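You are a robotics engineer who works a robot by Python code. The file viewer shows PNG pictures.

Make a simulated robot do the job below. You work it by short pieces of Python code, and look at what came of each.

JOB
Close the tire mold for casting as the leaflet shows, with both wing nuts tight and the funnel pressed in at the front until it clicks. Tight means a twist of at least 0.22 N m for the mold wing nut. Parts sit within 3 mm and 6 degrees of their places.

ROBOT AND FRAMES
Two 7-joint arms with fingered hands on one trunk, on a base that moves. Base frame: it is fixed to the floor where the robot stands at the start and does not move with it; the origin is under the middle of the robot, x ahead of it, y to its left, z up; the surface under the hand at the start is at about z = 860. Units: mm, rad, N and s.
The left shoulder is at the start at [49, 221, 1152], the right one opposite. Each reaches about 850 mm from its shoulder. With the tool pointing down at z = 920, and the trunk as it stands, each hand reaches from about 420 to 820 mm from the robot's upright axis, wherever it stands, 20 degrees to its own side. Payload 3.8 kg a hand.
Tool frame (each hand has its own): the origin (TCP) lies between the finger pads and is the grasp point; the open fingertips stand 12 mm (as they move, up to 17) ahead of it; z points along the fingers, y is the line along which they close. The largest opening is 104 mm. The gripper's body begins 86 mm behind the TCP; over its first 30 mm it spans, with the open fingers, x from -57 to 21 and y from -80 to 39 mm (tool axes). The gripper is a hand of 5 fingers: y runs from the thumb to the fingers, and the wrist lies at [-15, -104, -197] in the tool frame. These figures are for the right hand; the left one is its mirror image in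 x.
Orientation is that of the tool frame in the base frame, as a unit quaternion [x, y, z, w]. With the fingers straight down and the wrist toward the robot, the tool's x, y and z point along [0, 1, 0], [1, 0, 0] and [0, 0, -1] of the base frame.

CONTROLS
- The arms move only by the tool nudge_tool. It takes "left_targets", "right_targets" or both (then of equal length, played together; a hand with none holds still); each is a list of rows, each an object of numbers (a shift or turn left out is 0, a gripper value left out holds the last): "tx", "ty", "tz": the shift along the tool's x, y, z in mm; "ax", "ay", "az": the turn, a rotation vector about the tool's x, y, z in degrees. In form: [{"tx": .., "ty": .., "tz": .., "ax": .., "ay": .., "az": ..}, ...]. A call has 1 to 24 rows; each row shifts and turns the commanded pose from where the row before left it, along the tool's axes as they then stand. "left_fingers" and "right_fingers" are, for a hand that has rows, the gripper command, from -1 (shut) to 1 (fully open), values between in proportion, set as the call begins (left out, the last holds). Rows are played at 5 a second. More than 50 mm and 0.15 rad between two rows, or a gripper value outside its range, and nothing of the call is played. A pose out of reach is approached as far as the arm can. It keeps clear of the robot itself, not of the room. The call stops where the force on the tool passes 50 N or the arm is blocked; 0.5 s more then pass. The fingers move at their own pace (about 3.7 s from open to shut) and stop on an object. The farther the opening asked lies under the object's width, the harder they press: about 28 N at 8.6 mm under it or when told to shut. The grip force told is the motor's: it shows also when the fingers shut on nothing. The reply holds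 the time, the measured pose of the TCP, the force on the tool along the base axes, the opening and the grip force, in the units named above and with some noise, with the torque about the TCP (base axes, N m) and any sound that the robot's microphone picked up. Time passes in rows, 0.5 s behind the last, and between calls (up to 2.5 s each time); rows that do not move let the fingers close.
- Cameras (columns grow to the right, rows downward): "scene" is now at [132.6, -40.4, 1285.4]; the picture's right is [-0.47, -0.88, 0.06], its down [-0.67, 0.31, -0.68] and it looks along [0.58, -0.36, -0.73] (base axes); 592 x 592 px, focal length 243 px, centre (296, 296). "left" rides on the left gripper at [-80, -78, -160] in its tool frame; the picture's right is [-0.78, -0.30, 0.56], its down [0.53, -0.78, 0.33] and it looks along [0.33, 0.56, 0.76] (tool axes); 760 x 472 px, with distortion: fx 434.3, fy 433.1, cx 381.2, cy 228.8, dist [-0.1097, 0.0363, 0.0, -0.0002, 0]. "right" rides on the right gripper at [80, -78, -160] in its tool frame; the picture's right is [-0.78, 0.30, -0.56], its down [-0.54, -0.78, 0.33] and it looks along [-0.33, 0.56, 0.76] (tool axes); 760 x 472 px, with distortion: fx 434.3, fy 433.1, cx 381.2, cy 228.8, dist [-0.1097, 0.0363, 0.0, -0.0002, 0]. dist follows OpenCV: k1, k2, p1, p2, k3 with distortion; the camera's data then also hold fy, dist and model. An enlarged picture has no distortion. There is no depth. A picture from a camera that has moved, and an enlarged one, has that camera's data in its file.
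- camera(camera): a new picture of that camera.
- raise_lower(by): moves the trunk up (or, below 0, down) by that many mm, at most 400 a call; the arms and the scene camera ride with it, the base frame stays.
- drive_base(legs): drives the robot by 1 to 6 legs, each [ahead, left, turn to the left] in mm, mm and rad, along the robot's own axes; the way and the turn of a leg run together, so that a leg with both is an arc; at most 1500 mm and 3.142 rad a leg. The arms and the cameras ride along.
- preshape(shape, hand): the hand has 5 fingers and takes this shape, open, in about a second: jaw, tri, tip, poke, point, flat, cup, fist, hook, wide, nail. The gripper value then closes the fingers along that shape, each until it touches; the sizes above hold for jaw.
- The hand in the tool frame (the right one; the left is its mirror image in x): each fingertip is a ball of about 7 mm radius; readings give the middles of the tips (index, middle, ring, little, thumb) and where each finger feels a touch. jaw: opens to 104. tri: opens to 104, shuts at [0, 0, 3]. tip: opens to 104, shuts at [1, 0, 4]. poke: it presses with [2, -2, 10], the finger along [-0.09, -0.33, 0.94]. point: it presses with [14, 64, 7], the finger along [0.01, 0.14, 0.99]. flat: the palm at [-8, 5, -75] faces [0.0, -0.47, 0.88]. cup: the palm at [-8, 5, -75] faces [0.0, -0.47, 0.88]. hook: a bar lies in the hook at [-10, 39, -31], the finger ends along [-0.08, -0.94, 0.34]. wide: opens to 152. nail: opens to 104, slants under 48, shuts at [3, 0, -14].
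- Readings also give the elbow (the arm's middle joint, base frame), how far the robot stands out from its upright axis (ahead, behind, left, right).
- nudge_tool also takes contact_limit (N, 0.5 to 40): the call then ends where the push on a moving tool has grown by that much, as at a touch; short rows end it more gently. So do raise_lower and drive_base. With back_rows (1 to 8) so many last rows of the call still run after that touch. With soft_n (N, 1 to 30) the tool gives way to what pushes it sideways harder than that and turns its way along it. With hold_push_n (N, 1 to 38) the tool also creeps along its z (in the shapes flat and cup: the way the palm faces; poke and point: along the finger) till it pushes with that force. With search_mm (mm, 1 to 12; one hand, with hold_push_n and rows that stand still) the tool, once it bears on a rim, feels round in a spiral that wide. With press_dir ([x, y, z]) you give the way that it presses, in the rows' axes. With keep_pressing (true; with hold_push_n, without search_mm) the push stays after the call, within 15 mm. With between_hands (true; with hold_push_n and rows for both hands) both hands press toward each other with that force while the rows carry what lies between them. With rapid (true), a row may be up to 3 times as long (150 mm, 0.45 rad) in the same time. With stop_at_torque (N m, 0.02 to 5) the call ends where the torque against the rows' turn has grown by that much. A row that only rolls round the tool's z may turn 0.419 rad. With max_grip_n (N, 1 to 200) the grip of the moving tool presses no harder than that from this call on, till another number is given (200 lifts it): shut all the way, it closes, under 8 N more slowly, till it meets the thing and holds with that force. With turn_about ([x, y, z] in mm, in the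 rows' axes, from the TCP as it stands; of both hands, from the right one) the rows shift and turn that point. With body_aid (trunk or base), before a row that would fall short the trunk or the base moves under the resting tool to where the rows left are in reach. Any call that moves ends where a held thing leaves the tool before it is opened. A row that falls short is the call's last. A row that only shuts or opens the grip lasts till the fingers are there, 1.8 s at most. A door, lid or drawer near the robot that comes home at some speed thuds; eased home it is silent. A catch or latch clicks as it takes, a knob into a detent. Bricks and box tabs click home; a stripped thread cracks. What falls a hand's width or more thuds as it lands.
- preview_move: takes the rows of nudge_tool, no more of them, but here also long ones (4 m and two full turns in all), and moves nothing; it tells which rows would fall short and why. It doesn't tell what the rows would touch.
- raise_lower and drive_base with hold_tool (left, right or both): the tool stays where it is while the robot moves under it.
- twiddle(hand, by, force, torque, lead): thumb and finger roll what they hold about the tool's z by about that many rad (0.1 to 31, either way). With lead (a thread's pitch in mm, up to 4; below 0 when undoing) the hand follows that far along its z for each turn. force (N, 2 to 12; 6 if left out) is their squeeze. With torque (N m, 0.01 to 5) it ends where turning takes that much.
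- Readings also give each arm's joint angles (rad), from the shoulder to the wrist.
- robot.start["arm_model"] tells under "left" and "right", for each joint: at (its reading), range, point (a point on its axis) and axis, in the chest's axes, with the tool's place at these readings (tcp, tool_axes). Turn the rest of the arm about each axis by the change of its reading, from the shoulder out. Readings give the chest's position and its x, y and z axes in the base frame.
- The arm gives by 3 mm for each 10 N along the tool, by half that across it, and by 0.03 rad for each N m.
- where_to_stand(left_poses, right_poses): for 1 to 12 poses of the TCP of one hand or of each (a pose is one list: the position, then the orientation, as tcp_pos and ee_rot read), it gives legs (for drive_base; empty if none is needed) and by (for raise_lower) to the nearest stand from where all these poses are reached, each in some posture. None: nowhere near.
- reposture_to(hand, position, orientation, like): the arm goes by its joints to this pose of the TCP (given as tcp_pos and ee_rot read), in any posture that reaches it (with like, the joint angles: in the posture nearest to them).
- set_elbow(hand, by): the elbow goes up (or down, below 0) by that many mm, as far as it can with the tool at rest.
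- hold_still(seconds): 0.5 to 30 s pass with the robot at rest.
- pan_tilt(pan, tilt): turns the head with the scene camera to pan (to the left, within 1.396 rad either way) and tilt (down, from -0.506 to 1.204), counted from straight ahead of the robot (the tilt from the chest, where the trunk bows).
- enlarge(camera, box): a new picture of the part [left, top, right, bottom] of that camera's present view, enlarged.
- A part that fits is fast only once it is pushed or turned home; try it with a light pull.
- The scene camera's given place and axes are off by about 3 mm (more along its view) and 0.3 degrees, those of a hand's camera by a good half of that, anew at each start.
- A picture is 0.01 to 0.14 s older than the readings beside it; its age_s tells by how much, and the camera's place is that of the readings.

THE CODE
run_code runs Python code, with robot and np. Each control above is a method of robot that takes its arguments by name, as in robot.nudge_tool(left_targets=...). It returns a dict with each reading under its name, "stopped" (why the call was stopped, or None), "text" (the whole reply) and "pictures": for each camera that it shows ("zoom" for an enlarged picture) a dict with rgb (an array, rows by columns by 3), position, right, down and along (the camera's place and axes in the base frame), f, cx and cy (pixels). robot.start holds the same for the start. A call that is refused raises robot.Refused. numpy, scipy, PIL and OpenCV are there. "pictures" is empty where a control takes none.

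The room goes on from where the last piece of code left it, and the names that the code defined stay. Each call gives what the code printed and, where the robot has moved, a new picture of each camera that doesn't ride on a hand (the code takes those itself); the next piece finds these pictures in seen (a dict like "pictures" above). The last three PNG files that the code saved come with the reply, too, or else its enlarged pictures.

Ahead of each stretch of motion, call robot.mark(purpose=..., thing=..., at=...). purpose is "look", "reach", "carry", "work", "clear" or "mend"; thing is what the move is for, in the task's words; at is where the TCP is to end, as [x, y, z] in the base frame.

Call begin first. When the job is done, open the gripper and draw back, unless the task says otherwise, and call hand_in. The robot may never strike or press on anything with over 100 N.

Request:
begin()

```text
The code runs in /workdir/runs/start0.
time_s: 0.0
left_tcp_pos: [531.6, -41.0, 1163.6]
left_ee_rot: [0.707, 0.707, 0.0, 0.0]
left_ft_force: [-0.8, 0.2, -0.1]
left_moment: [0.0, 0.0, 0.0]
left_finger_gap: 103.4
left_gripper_force: 0.0
left_shape: jaw
left_fingertips: [[-6.4, 58.1, 2.9], [10.8, 59.2, 3.9], [27.7, 59.7, 0.2], [42.4, 57.1, -19.5], [-0.1, -58.4, 2.0]]
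left_joint angles: [2.007, 0.244, -1.319, 1.484, -1.922, 1.696, -1.967]
left_elbow: [324.7, 263.6, 1245.7]
right_tcp_pos: [336.5, -515.2, 1180.4]
right_ee_rot: [0.707, 0.707, 0.0, 0.0]
right_ft_force: [-0.2, 0.0, 0.3]
right_moment: [0.02, 0.01, 0.01]
right_finger_gap: 103.6
right_gripper_force: 0.0
right_shape: jaw
right_fingertips: [[5.9, 58.0, 2.6], [-11.0, 59.7, 4.3], [-27.7, 59.5, 0.1], [-43.2, 56.9, -18.7], [0.4, -58.9, 1.3]]
right_joint angles: [0.211, 1.272, 0.972, 1.838, 1.414, -1.998, 0.019]
right_elbow: [69.1, -506.6, 1090.8]
trunk travel left (down, up): [-230.0, 227.0]
robot x, y, heading: [-4.2, 0.4, 0.002]
stands out: [607.0, 316.0, 333.0, 578.0]
chest position: [9.4, -0.6, 1158.3]
chest axes: [[0.9908, 0.0, -0.1354], [0.0, 1.0, 0.0001], [0.1354, -0.0001, 0.9908]]
head pan, tilt: [-0.494, 0.703]
at 0 s; pictures: scene
```

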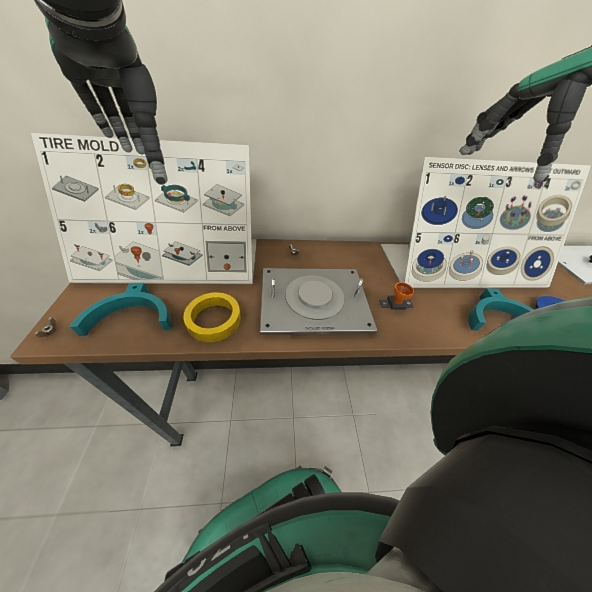

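```python
from PIL import Image
import json
def save(p,name):
    Image.fromarray(p['rgb']).save(name)
print(robot.start.keys())
print(robot.start['arm_model'])
r=robot.enlarge(camera='scene',box=[25,125,265,295]); save(r['pictures']['zoom'],'a.png')
r=robot.enlarge(camera='scene',box=[35,145,155,225]); save(r['pictures']['zoom'],'b.png')
r=robot.enlarge(camera='scene',box=[145,145,265,225]); save(r['pictures']['zoom'],'c.png')
print(r['text'])
print({k:(v if k!='rgb' else v.shape) for k,v in r['pictures']['zoom'].items()})
```

```text
dict_keys(['stopped', 'text', 'time_s', 'left_tcp_pos', 'left_ee_rot', 'left_ft_force', 'left_moment', 'left_finger_gap', 'left_gripper_force', 'left_shape', 'left_fingertips', 'left_joint angles', 'left_elbow', 'right_tcp_pos', 'right_ee_rot', 'right_ft_force', 'right_moment', 'right_finger_gap', 'right_gripper_force', 'right_shape', 'right_fingertips', 'right_joint angles', 'right_elbow', 'trunk travel left (down, up)', 'robot x, y, heading', 'stands out', 'chest position', 'chest axes', 'head pan, tilt', 'pictures', 'arm_model'])
{'left': {'at': [2.0073, 0.2447, -1.32017, 1.48353, -1.92073, 1.69594, -1.96699], 'range': [[-1.15192, 2.96706], [-0.40143, 2.56563], [-2.56563, 2.56563], [0.03491, 2.51327], [-2.86234, 2.86234], [-2.00713, 2.00713], [-3.00197, 3.00197]], 'point': [[39.7, 152.2, 0.2], [39.7, 221.3, 0.2], [116.7, 242.5, 36.2], [299.6, 264.2, 129.6], [344.6, 177.7, 178.5], [385.6, -26.4, 258.5], [424.3, -26.4, 219.5]], 'axis': [[0.0, -1.0, 0.0001], [-0.423, 0.0001, 0.9061], [-0.8792, -0.2423, -0.4103], [0.4642, -0.2408, -0.8524], [-0.1839, 0.9152, -0.3586], [0.6547, 0.3862, 0.6498], [-0.7045, 0.0002, 0.7097]], 'slides': [False, False, False, False, False, False, False], 'tcp': [515.8, -41.4, 77.2], 'tool_axes': [[-0.0001, 1.0, -0.0003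], [0.9908, 0.0001, 0.1355], [0.1355, -0.0003, -0.9908]]}, 'right': {'at': [0.21188, 1.27287, 0.97285, 1.83731, 1.41354, -1.9977, 0.01972], 'range': [[-1.15192, 2.96706], [-0.40143, 2.56563], [-2.56563, 2.56563], [0.03491, 2.51327], [-2.86234, 2.86234], [-2.00713, 2.00713], [-3.00197, 3.00197]], 'point': [[39.7, -151.9, 0.3], [39.7, -220.9, 0.3], [45.1, -304.7, -24.9], [69.1, -507.3, -57.1], [111.0, -534.6, 39.8], [190.1, -530.6, 248.3], [228.8, -530.6, 209.2]], 'axis': [[0.0, -1.0, 0.0001], [-0.9776, 0.0, -0.2105], [0.0617, -0.956, -0.2868], [-0.9212, -0.1652, 0.3522], [0.3543, 0.0179, 0.935], [0.0145, -0.9998, 0.0137], [0.7044, 0.0005, -0.7098]], 'slides': [False, False, False, False, False, False, False], 'tcp': [320.2, -515.5, 67.0], 'tool_axes': [[-0.0005, 1.0, 0.0002], [0.9908, 0.0005, 0.1354], [0.1354, 0.0003, -0.9908]]}}
4.93 times; it has an f, cx and cy of its own
{'position': array([ 132.6,  -40.4, 1285.4]), 'right': array([-0.47  , -0.8803,  0.0641]), 'down': array([-0.6678,  0.3072, -0.678 ]), 'along': array([ 0.5771, -0.3615, -0.7323]), 'f': 1196.9, 'cx': 744.9, 'cy': 843.6, 'age_s': 0.048, 'rgb': (592, 592, 3)}
at 0 s; pictures: a.png, b.png, c.png
```

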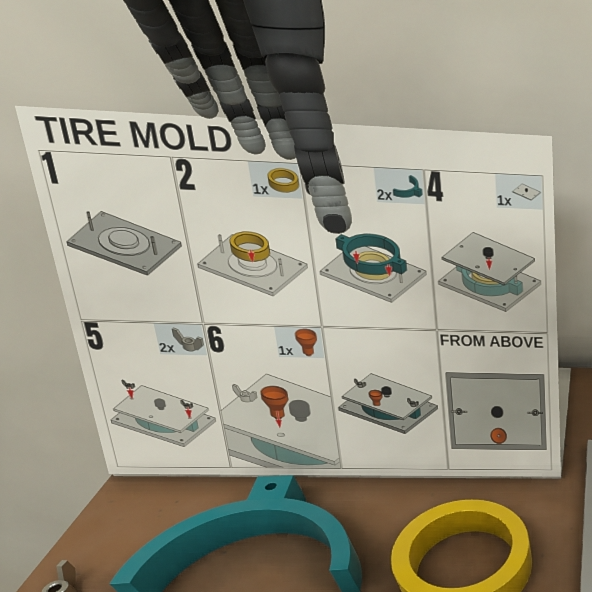

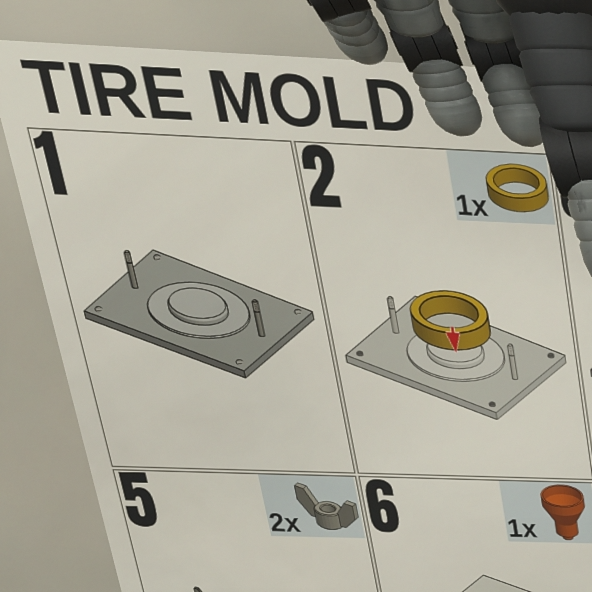

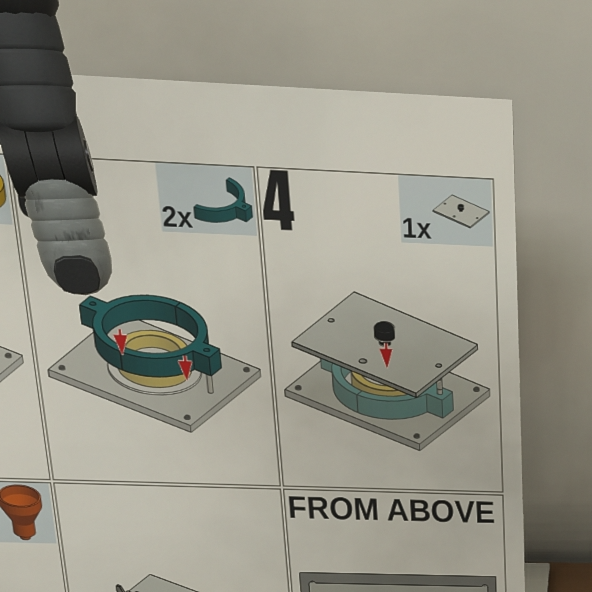

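```python
def zoom(box,name,cam='scene'):
    r=robot.enlarge(camera=cam,box=box); p=r['pictures']['zoom']; save(p,name); return p
zoom([55,215,155,290],'a.png');zoom([155,215,255,290],'b.png');zoom([250,230,430,350],'c.png')
S0=robot.start['pictures']['scene']
print({k:(v if k!='rgb' else v.shape) for k,v in S0.items()})
```

```text
{'position': array([ 132.6,  -40.4, 1285.4]), 'right': array([-0.47  , -0.8803,  0.0641]), 'down': array([-0.6678,  0.3072, -0.678 ]), 'along': array([ 0.5771, -0.3615, -0.7323]), 'f': 242.6, 'cx': 296.0, 'cy': 296.0, 'age_s': 0.048, 'rgb': (592, 592, 3)}
at 0 s; pictures: a.png, b.png, c.png
```

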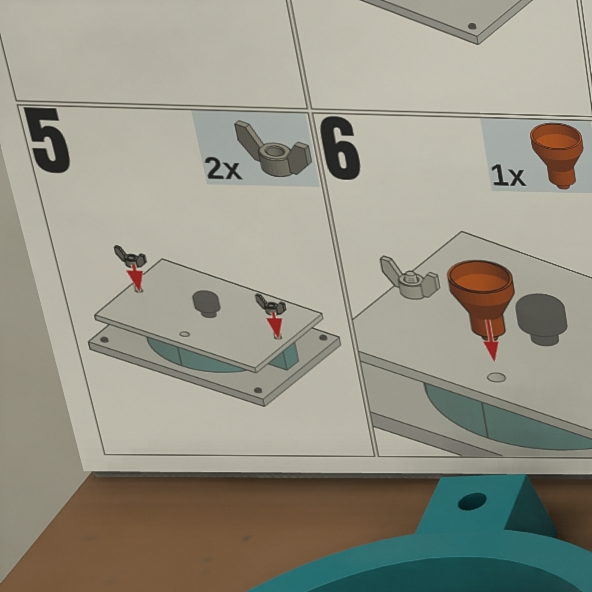

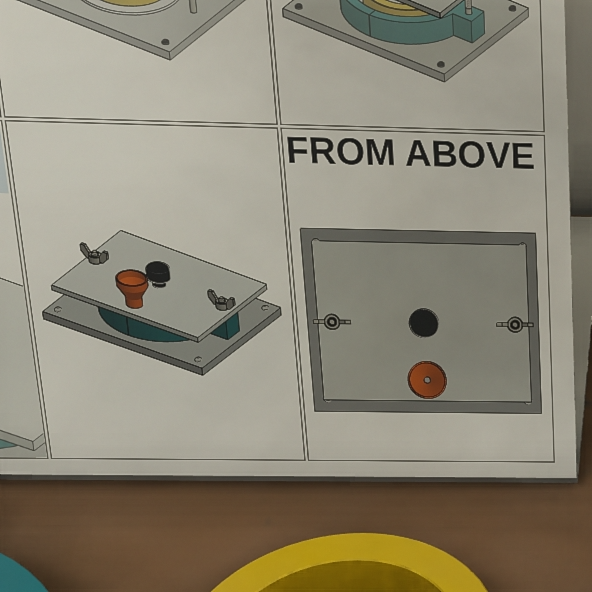

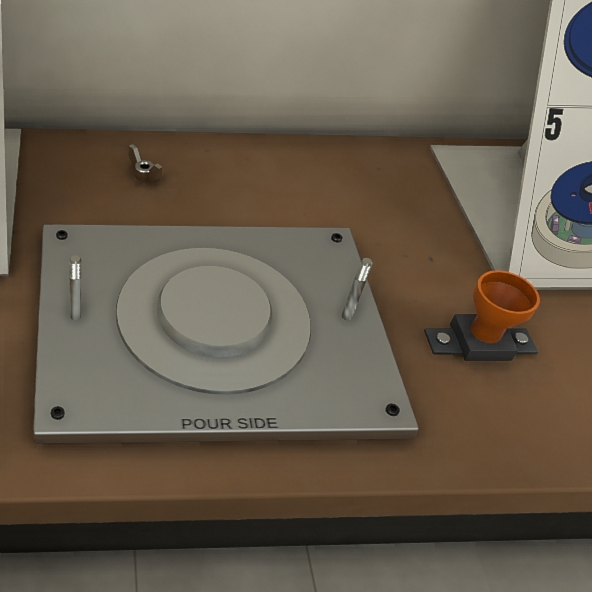

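```python
zoom([10,250,250,380],'a.png');zoom([450,220,592,350],'b.png');zoom([400,145,592,300],'c.png')
```

```text
at 0 s; pictures: a.png, b.png, c.png
```

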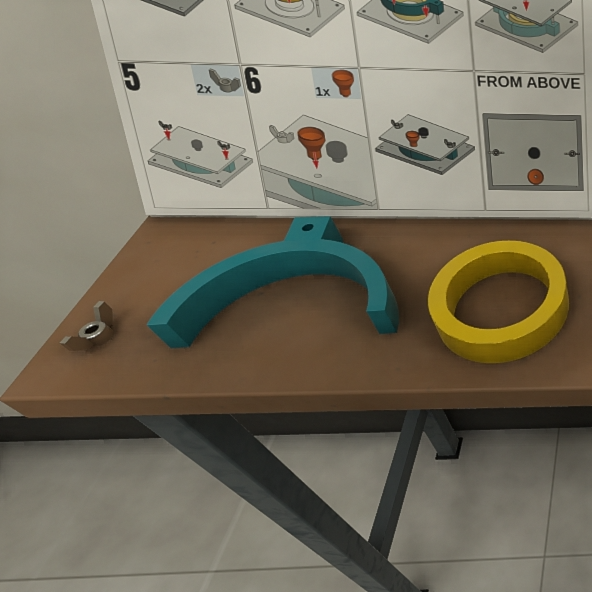

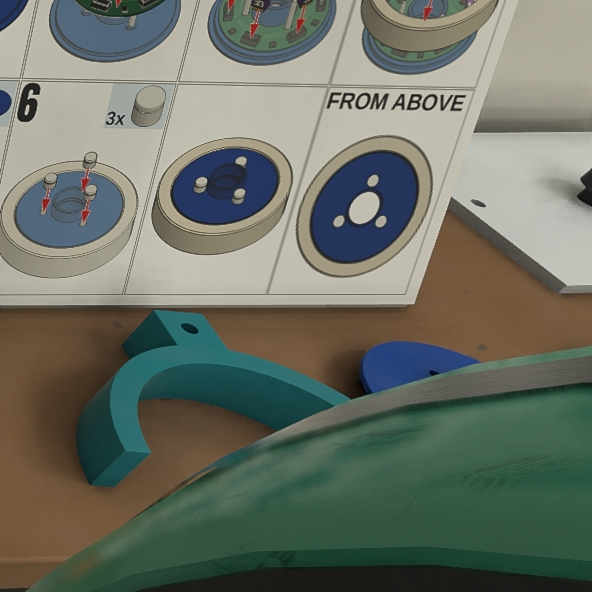

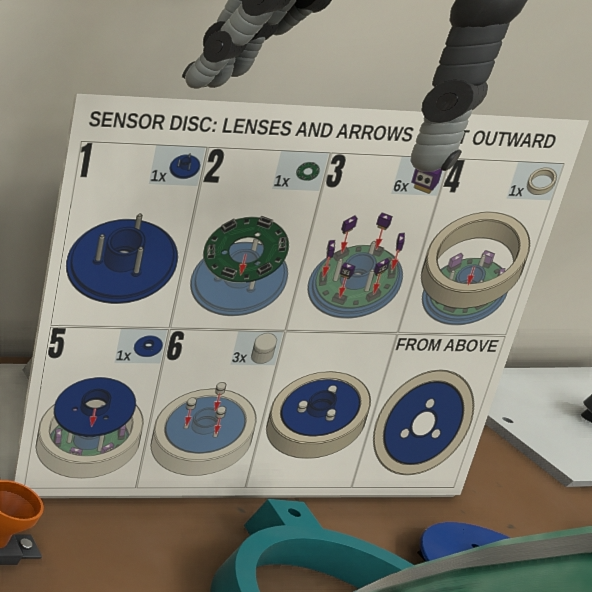

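```python
L0=robot.camera(camera='left')['pictures']['left'];R0=robot.camera(camera='right')['pictures']['right']
save(L0,'a.png');save(R0,'b.png')
print({k:(v if k!='rgb' else v.shape) for k,v in L0.items()})
print({k:(v if k!='rgb' else v.shape) for k,v in R0.items()})
```

```text
{'position': array([ 453.2, -121.4, 1324. ]), 'right': array([-0.2959, -0.7766, -0.5563]), 'down': array([-0.7773,  0.5343, -0.3324]), 'along': array([ 0.5553,  0.3341, -0.7615]), 'f': 434.3, 'cx': 381.2, 'cy': 228.8, 'fy': 433.1, 'dist': array([-0.1097,  0.0363,  0.    , -0.0002,  0.    ]), 'model': 'radial', 'age_s': 0.052, 'rgb': (472, 760, 3)}
{'position': array([ 259.8, -435.6, 1339.3]), 'right': array([ 0.2974, -0.7762,  0.5561]), 'down': array([-0.7772, -0.535 , -0.3312]), 'along': array([ 0.5546, -0.3337, -0.7624]), 'f': 434.3, 'cx': 381.2, 'cy': 228.8, 'fy': 433.1, 'dist': array([-0.1097,  0.0363,  0.    , -0.0002,  0.    ]), 'model': 'radial', 'age_s': 0.039, 'rgb': (472, 760, 3)}
at 0 s; pictures: a.png, b.png
```

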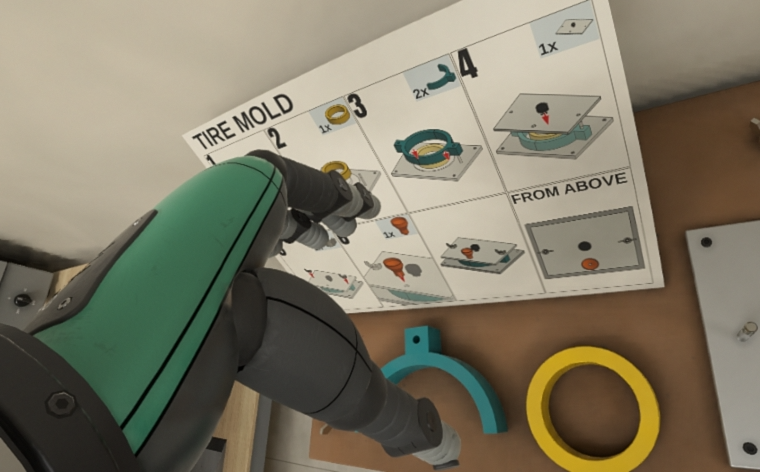

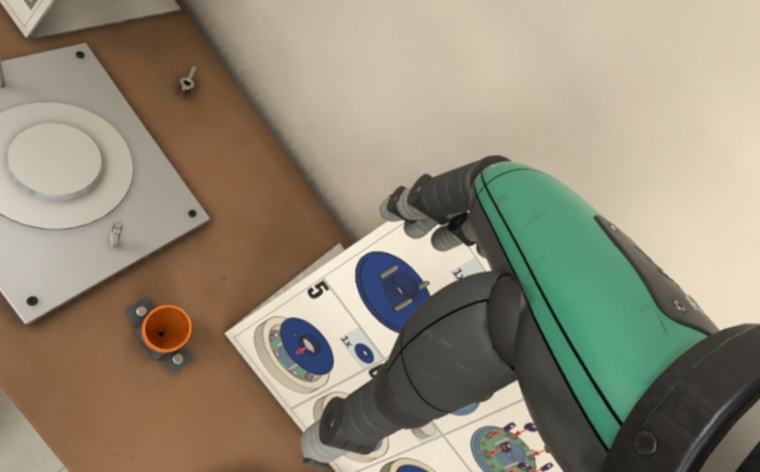

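```python
import cv2
from scipy.spatial.transform import Rotation as Rot
np.set_printoptions(precision=2,suppress=True,linewidth=160)
def ray(p,u,v):
    if 'dist' in p and p.get('dist') is not None:
        K=np.array([[p['f'],0,p['cx']],[0,p['fy'],p['cy']],[0,0,1]])
        x,y=cv2.undistortPoints(np.array([[[u,v]]],float),K,np.array(p['dist'],float))[0,0]
    else:
        x=(u-p['cx'])/p['f'];y=(v-p['cy'])/p['f']
    d=x*np.array(p['right'])+y*np.array(p['down'])+np.array(p['along'])
    return np.array(p['position'],float),d/np.linalg.norm(d)
def onz(p,u,v,z):
    o,d=ray(p,u,v);return o+d*(z-o[2])/d[2]
def tri(*obs):
    A=np.zeros((3,3));b=np.zeros(3);rs=[]
    for p,u,v in obs:
        o,d=ray(p,u,v);M=np.eye(3)-np.outer(d,d);A+=M;b+=M@o;rs.append((M,o))
    X=np.linalg.solve(A,b)
    return X,[round(float(np.linalg.norm(M@(X-o))),2) for M,o in rs]
def proj(p,X):
    X=np.atleast_2d(X)-np.array(p['position'])
    x=X@p['right']/(X@p['along']);y=X@p['down']/(X@p['along'])
    if 'dist' in p and p.get('dist') is not None:
        k1,k2,p1,p2,k3=p['dist'];r2=x*x+y*y;s=1+k1*r2+k2*r2**2+k3*r2**3
        xd=x*s+2*p1*x*y+p2*(r2+2*x*x);yd=y*s+p1*(r2+2*y*y)+2*p2*x*y
        return np.c_[p['cx']+p['f']*xd,p['cy']+p['fy']*yd]
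    return np.c_[p['cx']+p['f']*x,p['cy']+p['f']*y]
Z1=zoom([250,230,430,350],'c.png')
print('nut far',tri((Z1,144,166),(R0,186,83)))
print('screw back left',tri((Z1,62,235),(R0,80,55),(L0,706,242)))
print('screw back right',tri((Z1,337,238),(R0,192,213)))
print('screw front right',tri((Z1,392,409),(R0,33,300)))
print('screw front left',tri((Z1,57,413),(L0,750,448)))
print('stud R top',tri((Z1,368,262),(R0,118,227)))
print('stud L top',tri((Z1,76,259),(L0,751,327)))
print('funnel top',tri((Z1,507,292),(R0,167,328)))
for n,(u,v) in dict(tableFL=(11,357),tableF=(430,350),tableB=(260,239),tableB2=(380,242),yellow=(211,317),teal=(135,290),nutL=(47,327),tealR=(490,295),lid=(580,262)).items():
    print(n,onz(S0,u,v,860))
robot.mark(purpose='look',thing='mold lid at the right end of the table',at=[336.5,-515.2,1180.4])
r=robot.pan_tilt(pan=-1.2,tilt=0.65);print(r['text'])
```

```text
nut far (array([ 619.03, -324.07,  867.3 ]), [0.98, 0.98])
screw back left (array([ 564.47, -221.72,  868.91]), [1.18, 0.64, 1.47])
screw back right (array([ 472.36, -420.82,  869.84]), [0.11, 0.11])
screw front right (array([ 319.47, -350.12,  870.38]), [0.27, 0.27])
screw front left (array([ 408.37, -149.53,  874.14]), [0.88, 0.88])
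stud R top (array([ 399.25, -376.46,  923.38]), [0.69, 0.69])
stud L top (array([ 480.82, -195.26,  926.28]), [1.35, 1.35])
funnel top (array([ 344.74, -460.25,  909.39]), [0.94, 0.94])
tableFL [550.71 285.75 860.  ]
tableF [ 217.32 -431.45  860.  ]
tableB [ 719.56 -261.71  860.  ]
tableB2 [ 560.9 -599.3  860. ]
yellow [490.29 -54.25 860.  ]
teal [640.75  80.31 860.  ]
nutL [601.   239.09 860.  ]
tealR [ 260.55 -709.45  860.  ]
lid [  223.76 -1126.2    860.  ]
time_s: 1.5
left_tcp_pos: [531.6, -41.0, 1163.7]
left_ee_rot: [0.707, 0.707, 0.0, 0.0]
left_ft_force: [-0.4, 0.0, 0.1]
left_moment: [-0.01, 0.03, 0.01]
left_finger_gap: 103.4
left_gripper_force: 0.1
left_shape: jaw
left_fingertips: [[-6.4, 58.1, 2.9], [10.8, 59.2, 3.9], [27.7, 59.7, 0.2], [42.4, 57.1, -19.5], [-0.1, -58.4, 2.0]]
left_joint angles: [2.007, 0.244, -1.319, 1.484, -1.922, 1.696, -1.967]
left_elbow: [324.7, 263.6, 1245.7]
right_tcp_pos: [336.5, -515.2, 1180.4]
right_ee_rot: [0.707, 0.707, 0.0, 0.0]
right_ft_force: [-0.4, -0.4, 0.5]
right_moment: [0.04, 0.01, 0.02]
right_finger_gap: 103.6
right_gripper_force: 0.0
right_shape: jaw
right_fingertips: [[5.9, 58.0, 2.6], [-11.0, 59.7, 4.3], [-27.7, 59.5, 0.1], [-43.2, 56.9, -18.7], [0.4, -58.9, 1.3]]
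right_joint angles: [0.211, 1.272, 0.972, 1.838, 1.414, -1.998, 0.019]
right_elbow: [69.1, -506.6, 1090.8]
trunk travel left (down, up): [-230.0, 227.0]
robot x, y, heading: [-4.2, 0.4, 0.002]
stands out: [607.0, 316.0, 333.0, 578.0]
chest position: [9.3, -0.6, 1158.3]
chest axes: [[0.9908, 0.0, -0.1354], [0.0, 1.0, 0.0001], [0.1354, -0.0001, 0.9908]]
head pan, tilt: [-1.199, 0.648]
at 1 s; pictures: scene, c.png
```

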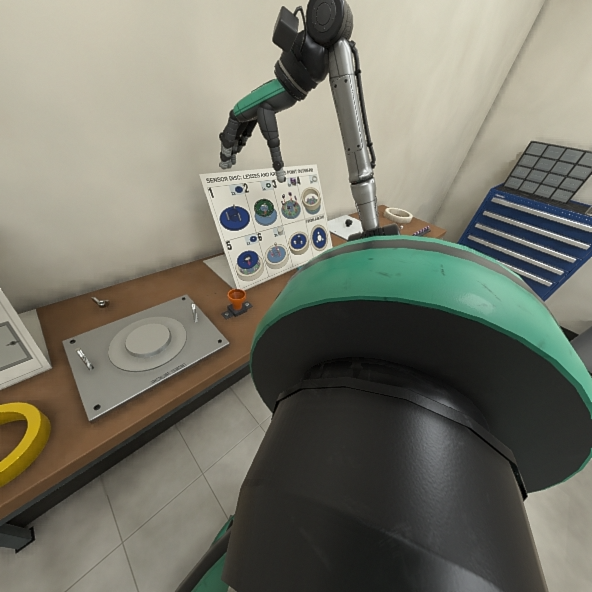

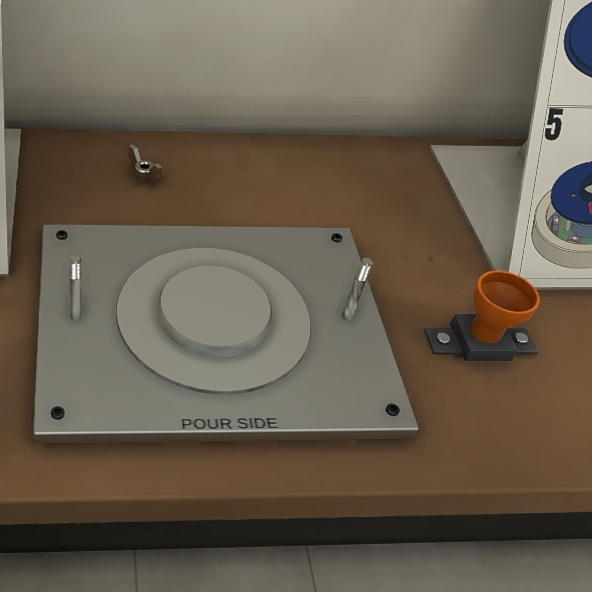

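```python
S1=seen['scene']
Z2=zoom([320,175,440,265],'a.png')
Z3=zoom([55,275,255,425],'b.png')
print(onz(S1,348,224,885), onz(S1,397,215,870),onz(S1,445,233,860))
for u,v in [(11,357),(100,355),(200,353),(300,351),(440,349)]: print(onz(S0,u,v,860))
print('leaflet L', onz(S0,69,283,860),onz(S0,254,283,860), tri((S0,31,132),(L0,182,134)))
print('leaflet R', onz(S0,407,288,860),onz(S0,550,287,860), tri((S0,425,157),(S1,200,173)),tri((S0,590,165),(S1,317,164)))
print('leg', onz(S0,177,443,0),onz(S0,192,379,0))
```

```text
[  201.26 -1135.58   885.  ] [   -0.39 -1472.31   870.  ] [ -243.04 -1417.74   860.  ]
[550.71 285.75 860.  ]
[488.71 149.85 860.  ]
[413.82 -13.02 860.  ]
[ 333.51 -187.67  860.  ]
[ 209.48 -452.94  860.  ]
leaflet L [724.97 210.43 860.  ] [ 550.29 -176.11  860.  ] (array([ 853.38,  144.28, 1126.62]), [2.36, 2.36])
leaflet R [ 372.66 -524.42  860.  ] [ 205.57 -900.83  860.  ] (array([ 563.28, -650.05, 1099.62]), [2.02, 2.02]) (array([  387.05, -1141.85,  1086.43]), [0.38, 0.38])
leg [573.63 240.25   0.  ] [845.6 116.4   0. ]
at 1 s; pictures: a.png, b.png
```

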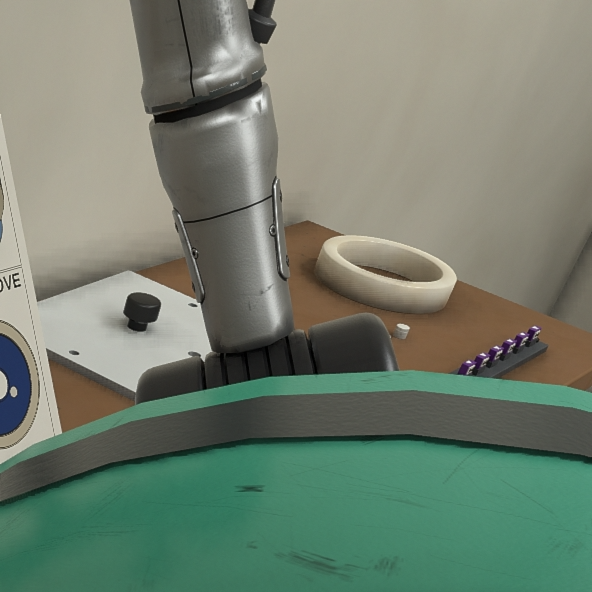

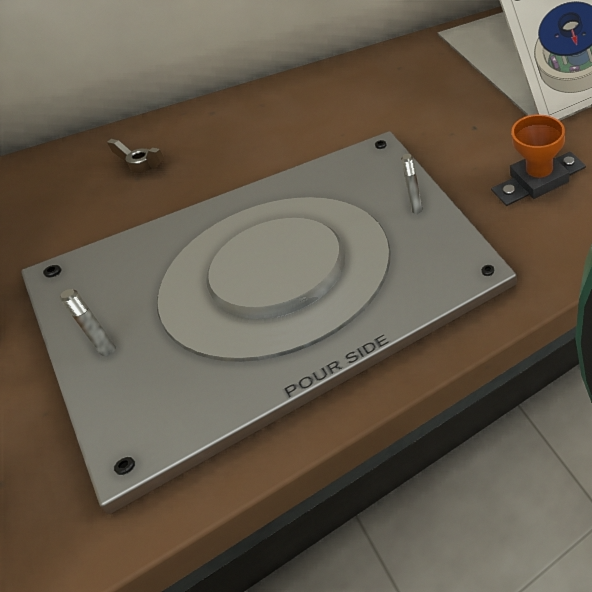

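```python
ZL1=zoom([520,335,670,472],'a.png','left')
ZL2=zoom([370,310,520,450],'b.png','left')
ZR1=zoom([0,90,170,260],'c.png','right')
print(ZL1['rgb'].shape, ZL1['f'],ZL1['cx'],ZL1['cy'], ZL1.keys())
```

```text
(473, 760, 3) 1338.5 -315.5 -334.1 dict_keys(['position', 'right', 'down', 'along', 'f', 'cx', 'cy', 'age_s', 'rgb'])
at 1 s; pictures: a.png, b.png, c.png
```

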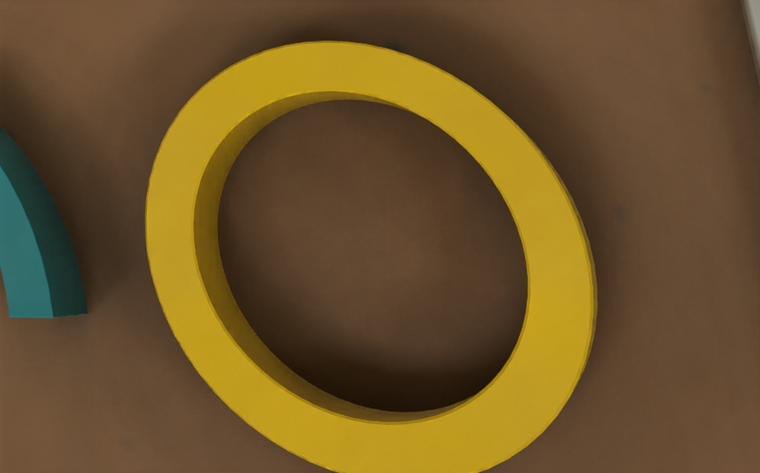

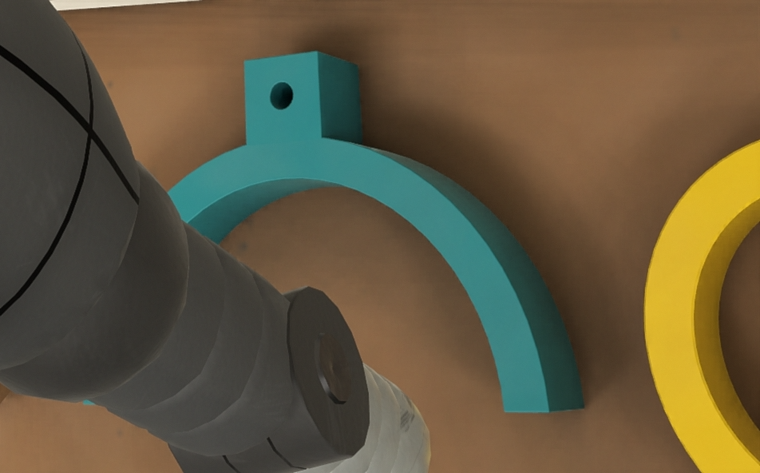

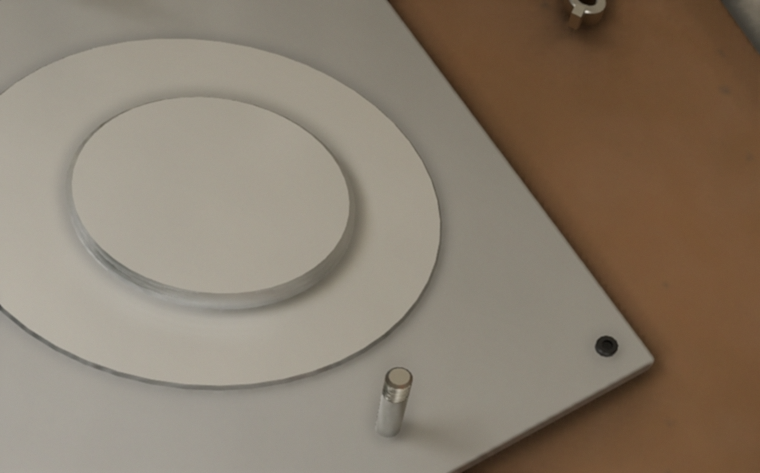

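```python
ZR2=zoom([150,45,225,120],'a.png','right')
ZR3=zoom([115,285,210,380],'b.png','right')
ZR4=zoom([80,200,155,275],'c.png','right')
```

```text
at 1 s; pictures: a.png, b.png, c.png
```

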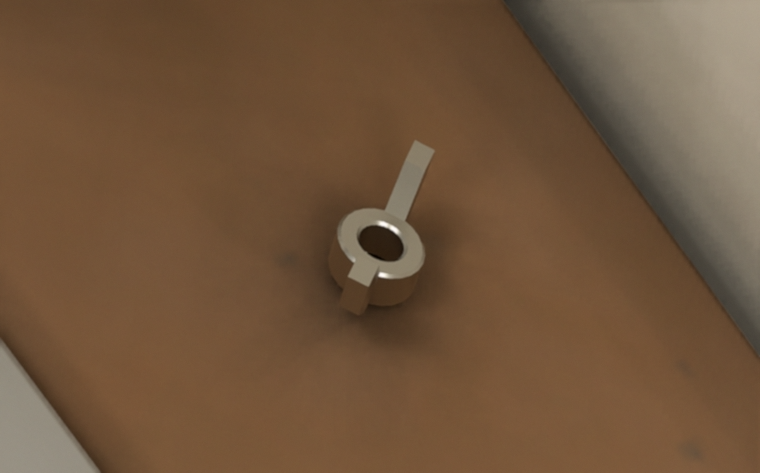

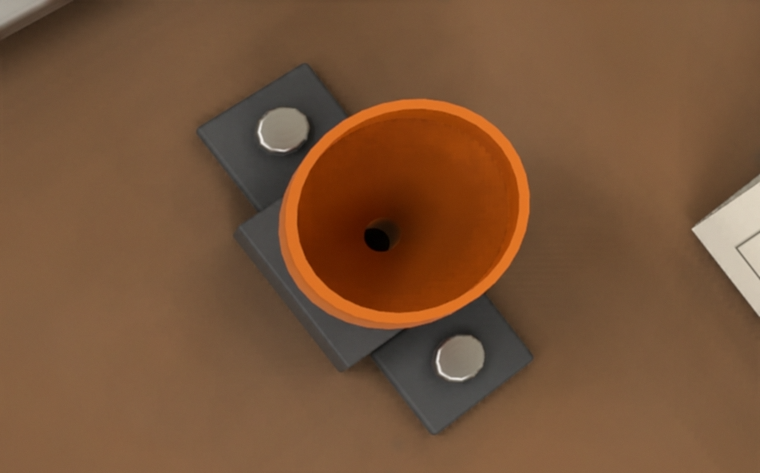

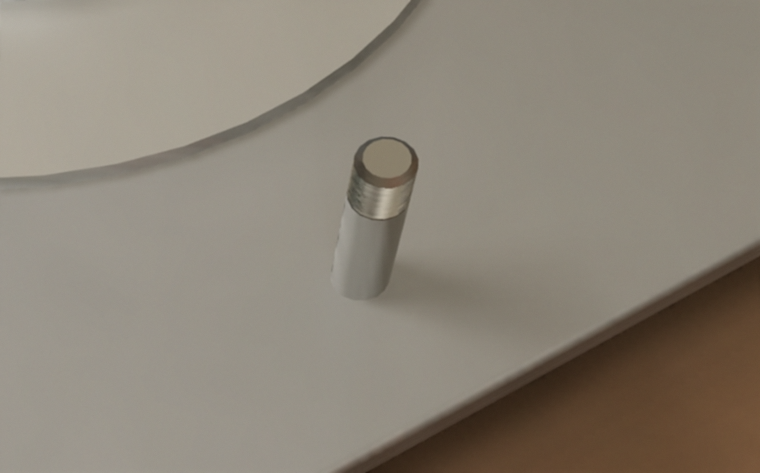

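```python
Z4=zoom([80,282,120,322],'a.png')
Z5=zoom([215,280,260,325],'b.png')
Z6=zoom([62,335,107,380],'c.png')
print(Z4['f'])
```

```text
3590.8
at 1 s; pictures: a.png, b.png, c.png
```

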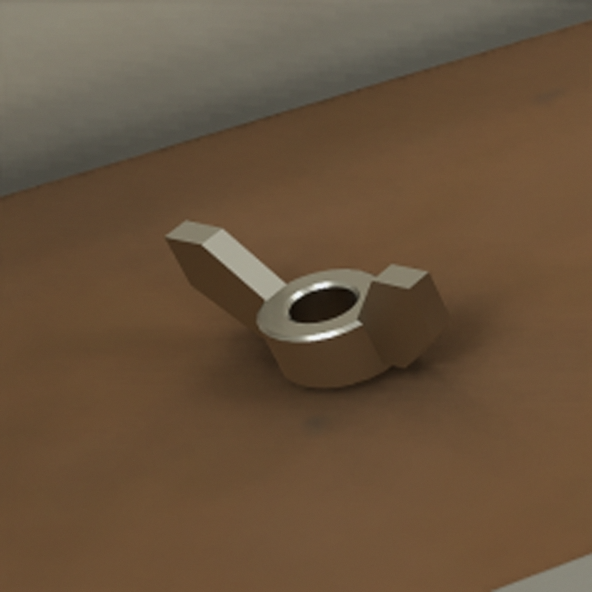

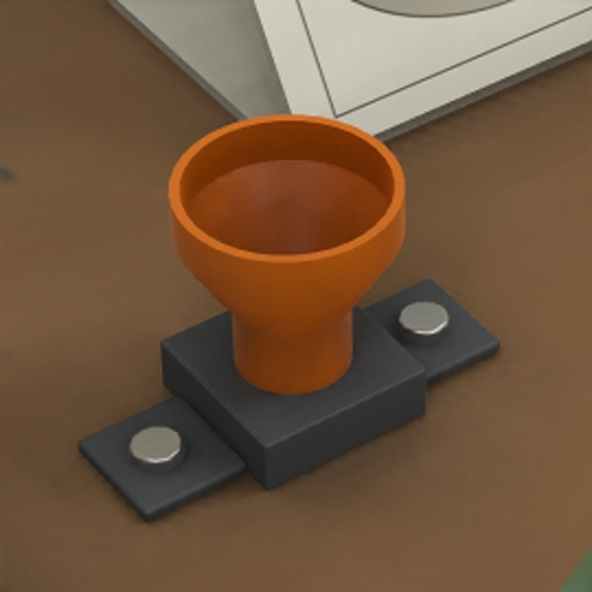

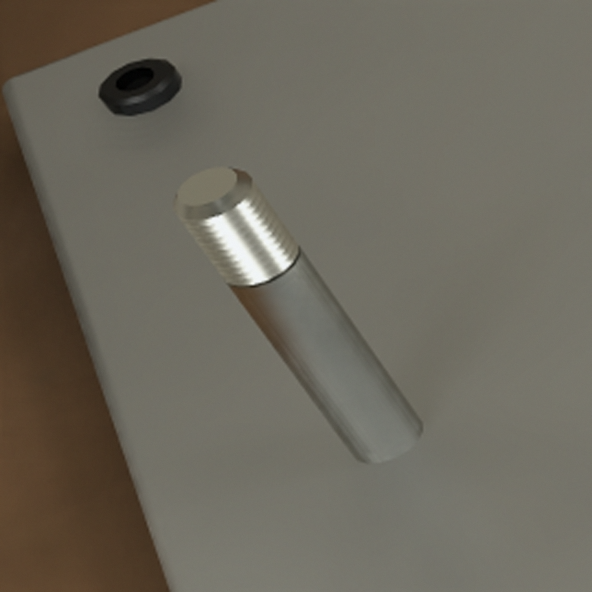

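```python
def circ(P):
    P=np.array(P)[:,:2];A=np.c_[2*P,np.ones(len(P))];s=np.linalg.lstsq(A,(P**2).sum(1),rcond=None)[0]
    r=np.sqrt(s[2]+s[0]**2+s[1]**2);return s[:2],r,np.std(np.linalg.norm(P-s[:2],axis=1))
print('nut hole',tri((Z4,324,303),(ZR2,381,242)))
print('wing far top',tri((Z4,194,232),(ZR2,420,155)))
print('wing near top',tri((Z4,403,276),(ZR2,363,274)))
print('funnel rim',tri((Z5,287,187),(ZR3,407,211)))
print('holder screws',tri((Z5,156,443),(ZR3,284,129)),tri((Z5,424,318),(ZR3,460,357)))
print('holder plate corners',tri((Z5,79,445),(ZR3,198,131)),tri((Z5,499,343),(ZR3,533,356)))
print('holder block corners',tri((Z5,162,344),(ZR3,240,228)))
Z7=zoom([175,295,215,335],'a.png')
ZL3=zoom([715,295,760,365],'b.png','left')
Z8=zoom([100,305,195,385],'c.png')
print('yellow inner top', circ([onz(ZL1,u,v,888) for u,v in [(193,230),(330,91),(528,290),(390,423)]]))
print('yellow outer top', circ([onz(ZL1,u,v,888) for u,v in [(147,225),(330,41),(594,300)]]))
print('teal', [onz(ZL2,u,v,890) for u,v in [(281,96),(245,61),(317,51),(322,138),(504,411),(549,411)]], onz(ZL2,583,408,860))
```

```text
nut hole (array([ 615.89, -326.27,  870.43]), [0.61, 0.61])
wing far top (array([ 632.74, -322.75,  880.44]), [0.52, 0.52])
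wing near top (array([ 599.37, -330.08,  880.29]), [0.44, 0.44])
funnel rim (array([ 341.5 , -460.79,  913.41]), [1.2, 1.2])
holder screws (array([ 354.72, -434.47,  865.01]), [1.36, 1.36]) (array([ 329.71, -488.29,  864.7 ]), [1.39, 1.39])
holder plate corners (array([ 350.89, -418.48,  878.81]), [5.52, 5.52]) (array([ 332.02, -506.98,  843.37]), [9.16, 9.16])
holder block corners (array([ 338.37, -433.27,  896.87]), [8.93, 8.93])
yellow inner top (array([478.79, -54.68]), np.float64(41.69868692167339), np.float64(0.0510083749085494))
yellow outer top (array([478.91, -55.21]), np.float64(55.312549368026026), np.float64(3.0930806170708513e-10))
teal [array([614.15,  77.41, 890.  ]), array([632.1,  86. , 890. ]), array([622.03,  58.34, 890.  ]), array([594.16,  68.42, 890.  ]), array([496.54,  44.8 , 890.  ]), array([491.92,  31.79, 890.  ])] [491.72  31.78 860.  ]
at 1 s; pictures: a.png, b.png, c.png
```

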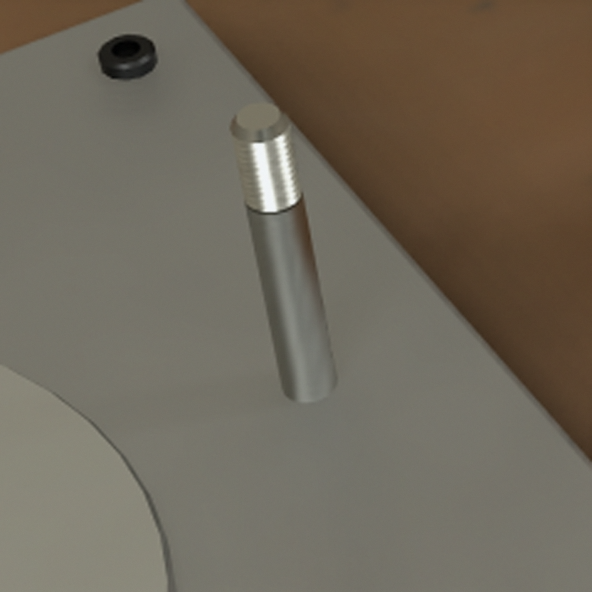

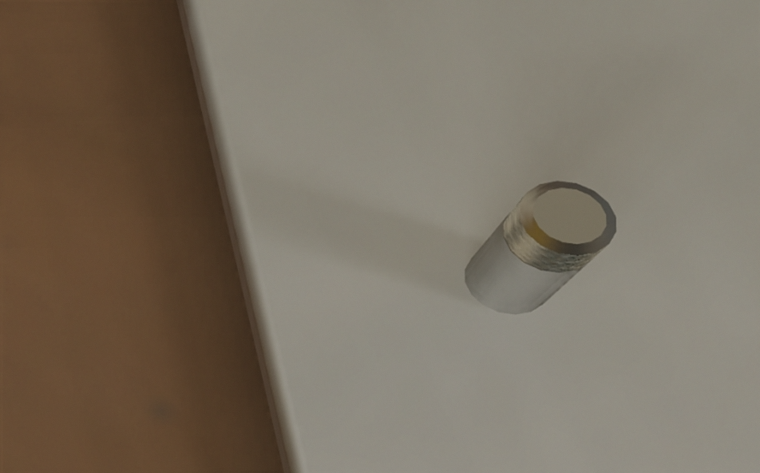

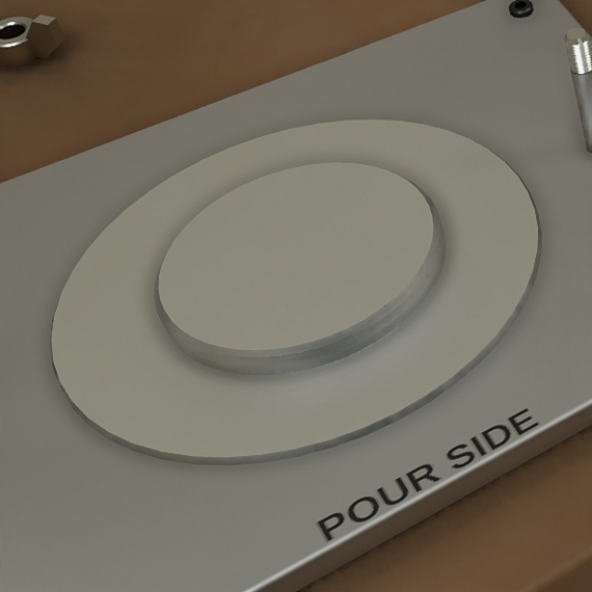

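```python
sL,e=tri((Z6,207,187),(ZL3,569,215));print('studL',sL,e)
sR,e=tri((Z7,258,115),(ZR4,387,158));print('studR',sR,e,np.linalg.norm(sL-sR),np.degrees(np.arctan2(*(sL-sR)[[1,0]])))
print('stud bases',tri((Z7,310,385),(ZR4,358,279)),tri((Z6,388,438),(ZL3,508,276)))
print('thread start',tri((Z7,274,197),(ZR4,379,195)))
for z in (878,882,886):
    print(z,'boss',circ([onz(Z8,u,v,z) for u,v in [(159,283),(335,162),(434,228),(250,350)]]),circ([onz(ZR1,u,v,z) for u,v in [(72,188),(196,97),(350,204),(228,293)]]))
for z in (870,874,878):
    print(z,'disc',circ([onz(Z8,u,v,z) for u,v in [(52,343),(362,119),(539,232),(212,457)]]),circ([onz(ZR1,u,v,z) for u,v in [(170,38),(440,220),(222,386),(0,305),(0,93)]]))
print('stud dia', np.linalg.norm(onz(Z7,230,125,922)-onz(Z7,290,120,922)), np.linalg.norm(onz(Z7,246,205,910)-onz(Z7,303,195,910)))
print('nut hub',circ([onz(ZR2,u,v,870.4) for u,v in [(336,236),(373,208),(426,252),(390,279)]]),circ([onz(ZR2,u,v,870.4) for u,v in [(357,238),(378,222),(405,245),(385,262)]]))
print('wing far',[onz(ZR2,u,v,880.4) for u,v in [(416,141),(435,150),(426,169),(406,160)]])
print('wing near',[onz(ZR2,u,v,880.4) for u,v in [(357,259),(377,268),(369,287),(348,278)]], tri((Z4,450,315),(ZR2,359,316)),tri((Z4,404,369),(ZR2,359,316)))
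print('funnel rim',circ([onz(ZR3,u,v,913.4) for u,v in [(285,220),(418,99),(529,203),(396,323)]]))
print('funnel neck',np.linalg.norm(onz(Z5,233,350,873)-onz(Z5,353,350,873)))
# heights on funnel axis
for z in (860,872,875,885,890,900,905,913.4): print(z,proj(Z5,[341.5,-460.8,z]))

AM=robot.start['arm_model']
def fk(hand,q):
    m=AM[hand];R=np.eye(3);t=np.zeros(3);pts=[];axs=[]
    for i in range(7):
        a=np.array(m['axis'][i]);a=a/np.linalg.norm(a);p=np.array(m['point'][i])
        pts.append(R@p+t);axs.append(R@a)
        Ri=Rot.from_rotvec(a*(q[i]-m['at'][i])).as_matrix()
        t=R@(p-Ri@p)+t;R=R@Ri
    return R@np.array(m['tcp'])+t, R@np.array(m['tool_axes']).T, np.array(pts),np.array(axs)
st=robot.start
C=np.array(st['chest axes']).T;cp=np.array(st['chest position'])
for h in ('left','right'):
    p,Rm,pts,_=fk(h,st[h+'_joint angles']);print(C@p+cp,C@Rm,(C@pts.T).T+cp)
```

```text
studL [ 481.12 -197.08  924.18] [2.48, 2.48]
studR [ 397.47 -376.91  927.22] [1.39, 1.39] 198.35114344138395 65.05430171396718
stud bases (array([ 397.23, -376.73,  871.26]), [1.15, 1.15]) (array([ 481.5 , -197.35,  867.99]), [2.31, 2.31])
thread start (array([ 397.53, -376.92,  910.91]), [1.4, 1.4])
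878 boss (array([ 442.51, -291.33]), np.float64(39.36748834900335), np.float64(0.01617297214849699)) (array([ 442.5 , -285.35]), np.float64(39.16629506314311), np.float64(0.07286396617342099))
882 boss (array([ 439.14, -289.32]), np.float64(38.99076597245681), np.float64(0.016018206864767938)) (array([ 440.92, -286.65]), np.float64(38.82667837063777), np.float64(0.07223215202927252))
886 boss (array([ 435.77, -287.31]), np.float64(38.614043595907205), np.float64(0.015863441581067537)) (array([ 439.33, -287.95]), np.float64(38.487061678130445), np.float64(0.07160033788513367))
870 disc (array([ 440.79, -290.33]), np.float64(69.98985737131193), np.float64(0.032277077568486044)) (array([ 441.55, -285.78]), np.float64(69.85893073542638), np.float64(0.10529723282626056))
874 disc (array([ 437.5 , -288.36]), np.float64(69.33267561195788), np.float64(0.03197400641760993)) (array([ 440.  , -287.05]), np.float64(69.26349983207812), np.float64(0.10439974948659148))
878 disc (array([ 434.22, -286.4 ]), np.float64(68.67549385260284), np.float64(0.03167093526675362)) (array([ 438.45, -288.33]), np.float64(68.66806892873014), np.float64(0.10350226614691688))
stud dia 8.129214288714659 7.845257096758091
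nut hub (array([ 616.38, -326.16]), np.float64(8.54177446744858), np.float64(0.09199854335867798)) (array([ 616.66, -325.95]), np.float64(4.712260742310755), np.float64(0.08579569984510557))
wing far [array([ 635.8 , -320.13,  880.4 ]), array([ 636.81, -323.81,  880.4 ]), array([ 631.28, -325.03,  880.4 ]), array([ 630.14, -321.24,  880.4 ])]
wing near [array([ 602.01, -327.25,  880.4 ]), array([ 603.03, -330.96,  880.4 ]), array([ 597.97, -332.25,  880.4 ]), array([ 596.84, -328.42,  880.4 ])] (array([ 597.02, -332.58,  871.14]), [0.28, 0.28]) (array([ 607.98, -329.1 ,  857.02]), [0.41, 0.41])
funnel rim (array([ 343.24, -460.66]), np.float64(20.75865509130666), np.float64(0.017005886189257715))
funnel neck 22.07389878846334
860 [[288.86 398.83]]
872 [[287.02 353.01]]
875 [[286.55 341.37]]
885 [[284.97 302.03]]
890 [[284.16 282.05]]
900 [[282.53 241.43]]
905 [[281.7  220.78]]
913.4 [[280.29 185.59]]
[ 530.75  -42.44 1165.26] [[ 0.  1.  0.]
 [ 1. -0. -0.]
 [-0.  0. -1.]] [[  48.76  151.6  1153.14]
 [  48.76  220.7  1153.14]
 [ 129.95  241.84 1178.37]
 [ 323.84  263.39 1246.13]
 [ 374.92  176.84 1288.54]
 [ 426.07  -27.28 1362.38]
 [ 459.19  -27.33 1318.54]]
[ 335.78 -515.84 1180.54] [[-0.  1. -0.]
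 [ 1.  0.  0.]
 [ 0. -0. -1.]] [[  48.78 -152.5  1153.21]
 [  48.78 -221.5  1153.2 ]
 [  50.7  -305.28 1127.42]
 [  70.12 -507.84 1092.04]
 [ 124.91 -535.13 1182.28]
 [ 231.82 -531.13 1377.98]
 [ 264.79 -531.08 1333.94]]
at 1 s; pictures: none, as the robot has not moved
```

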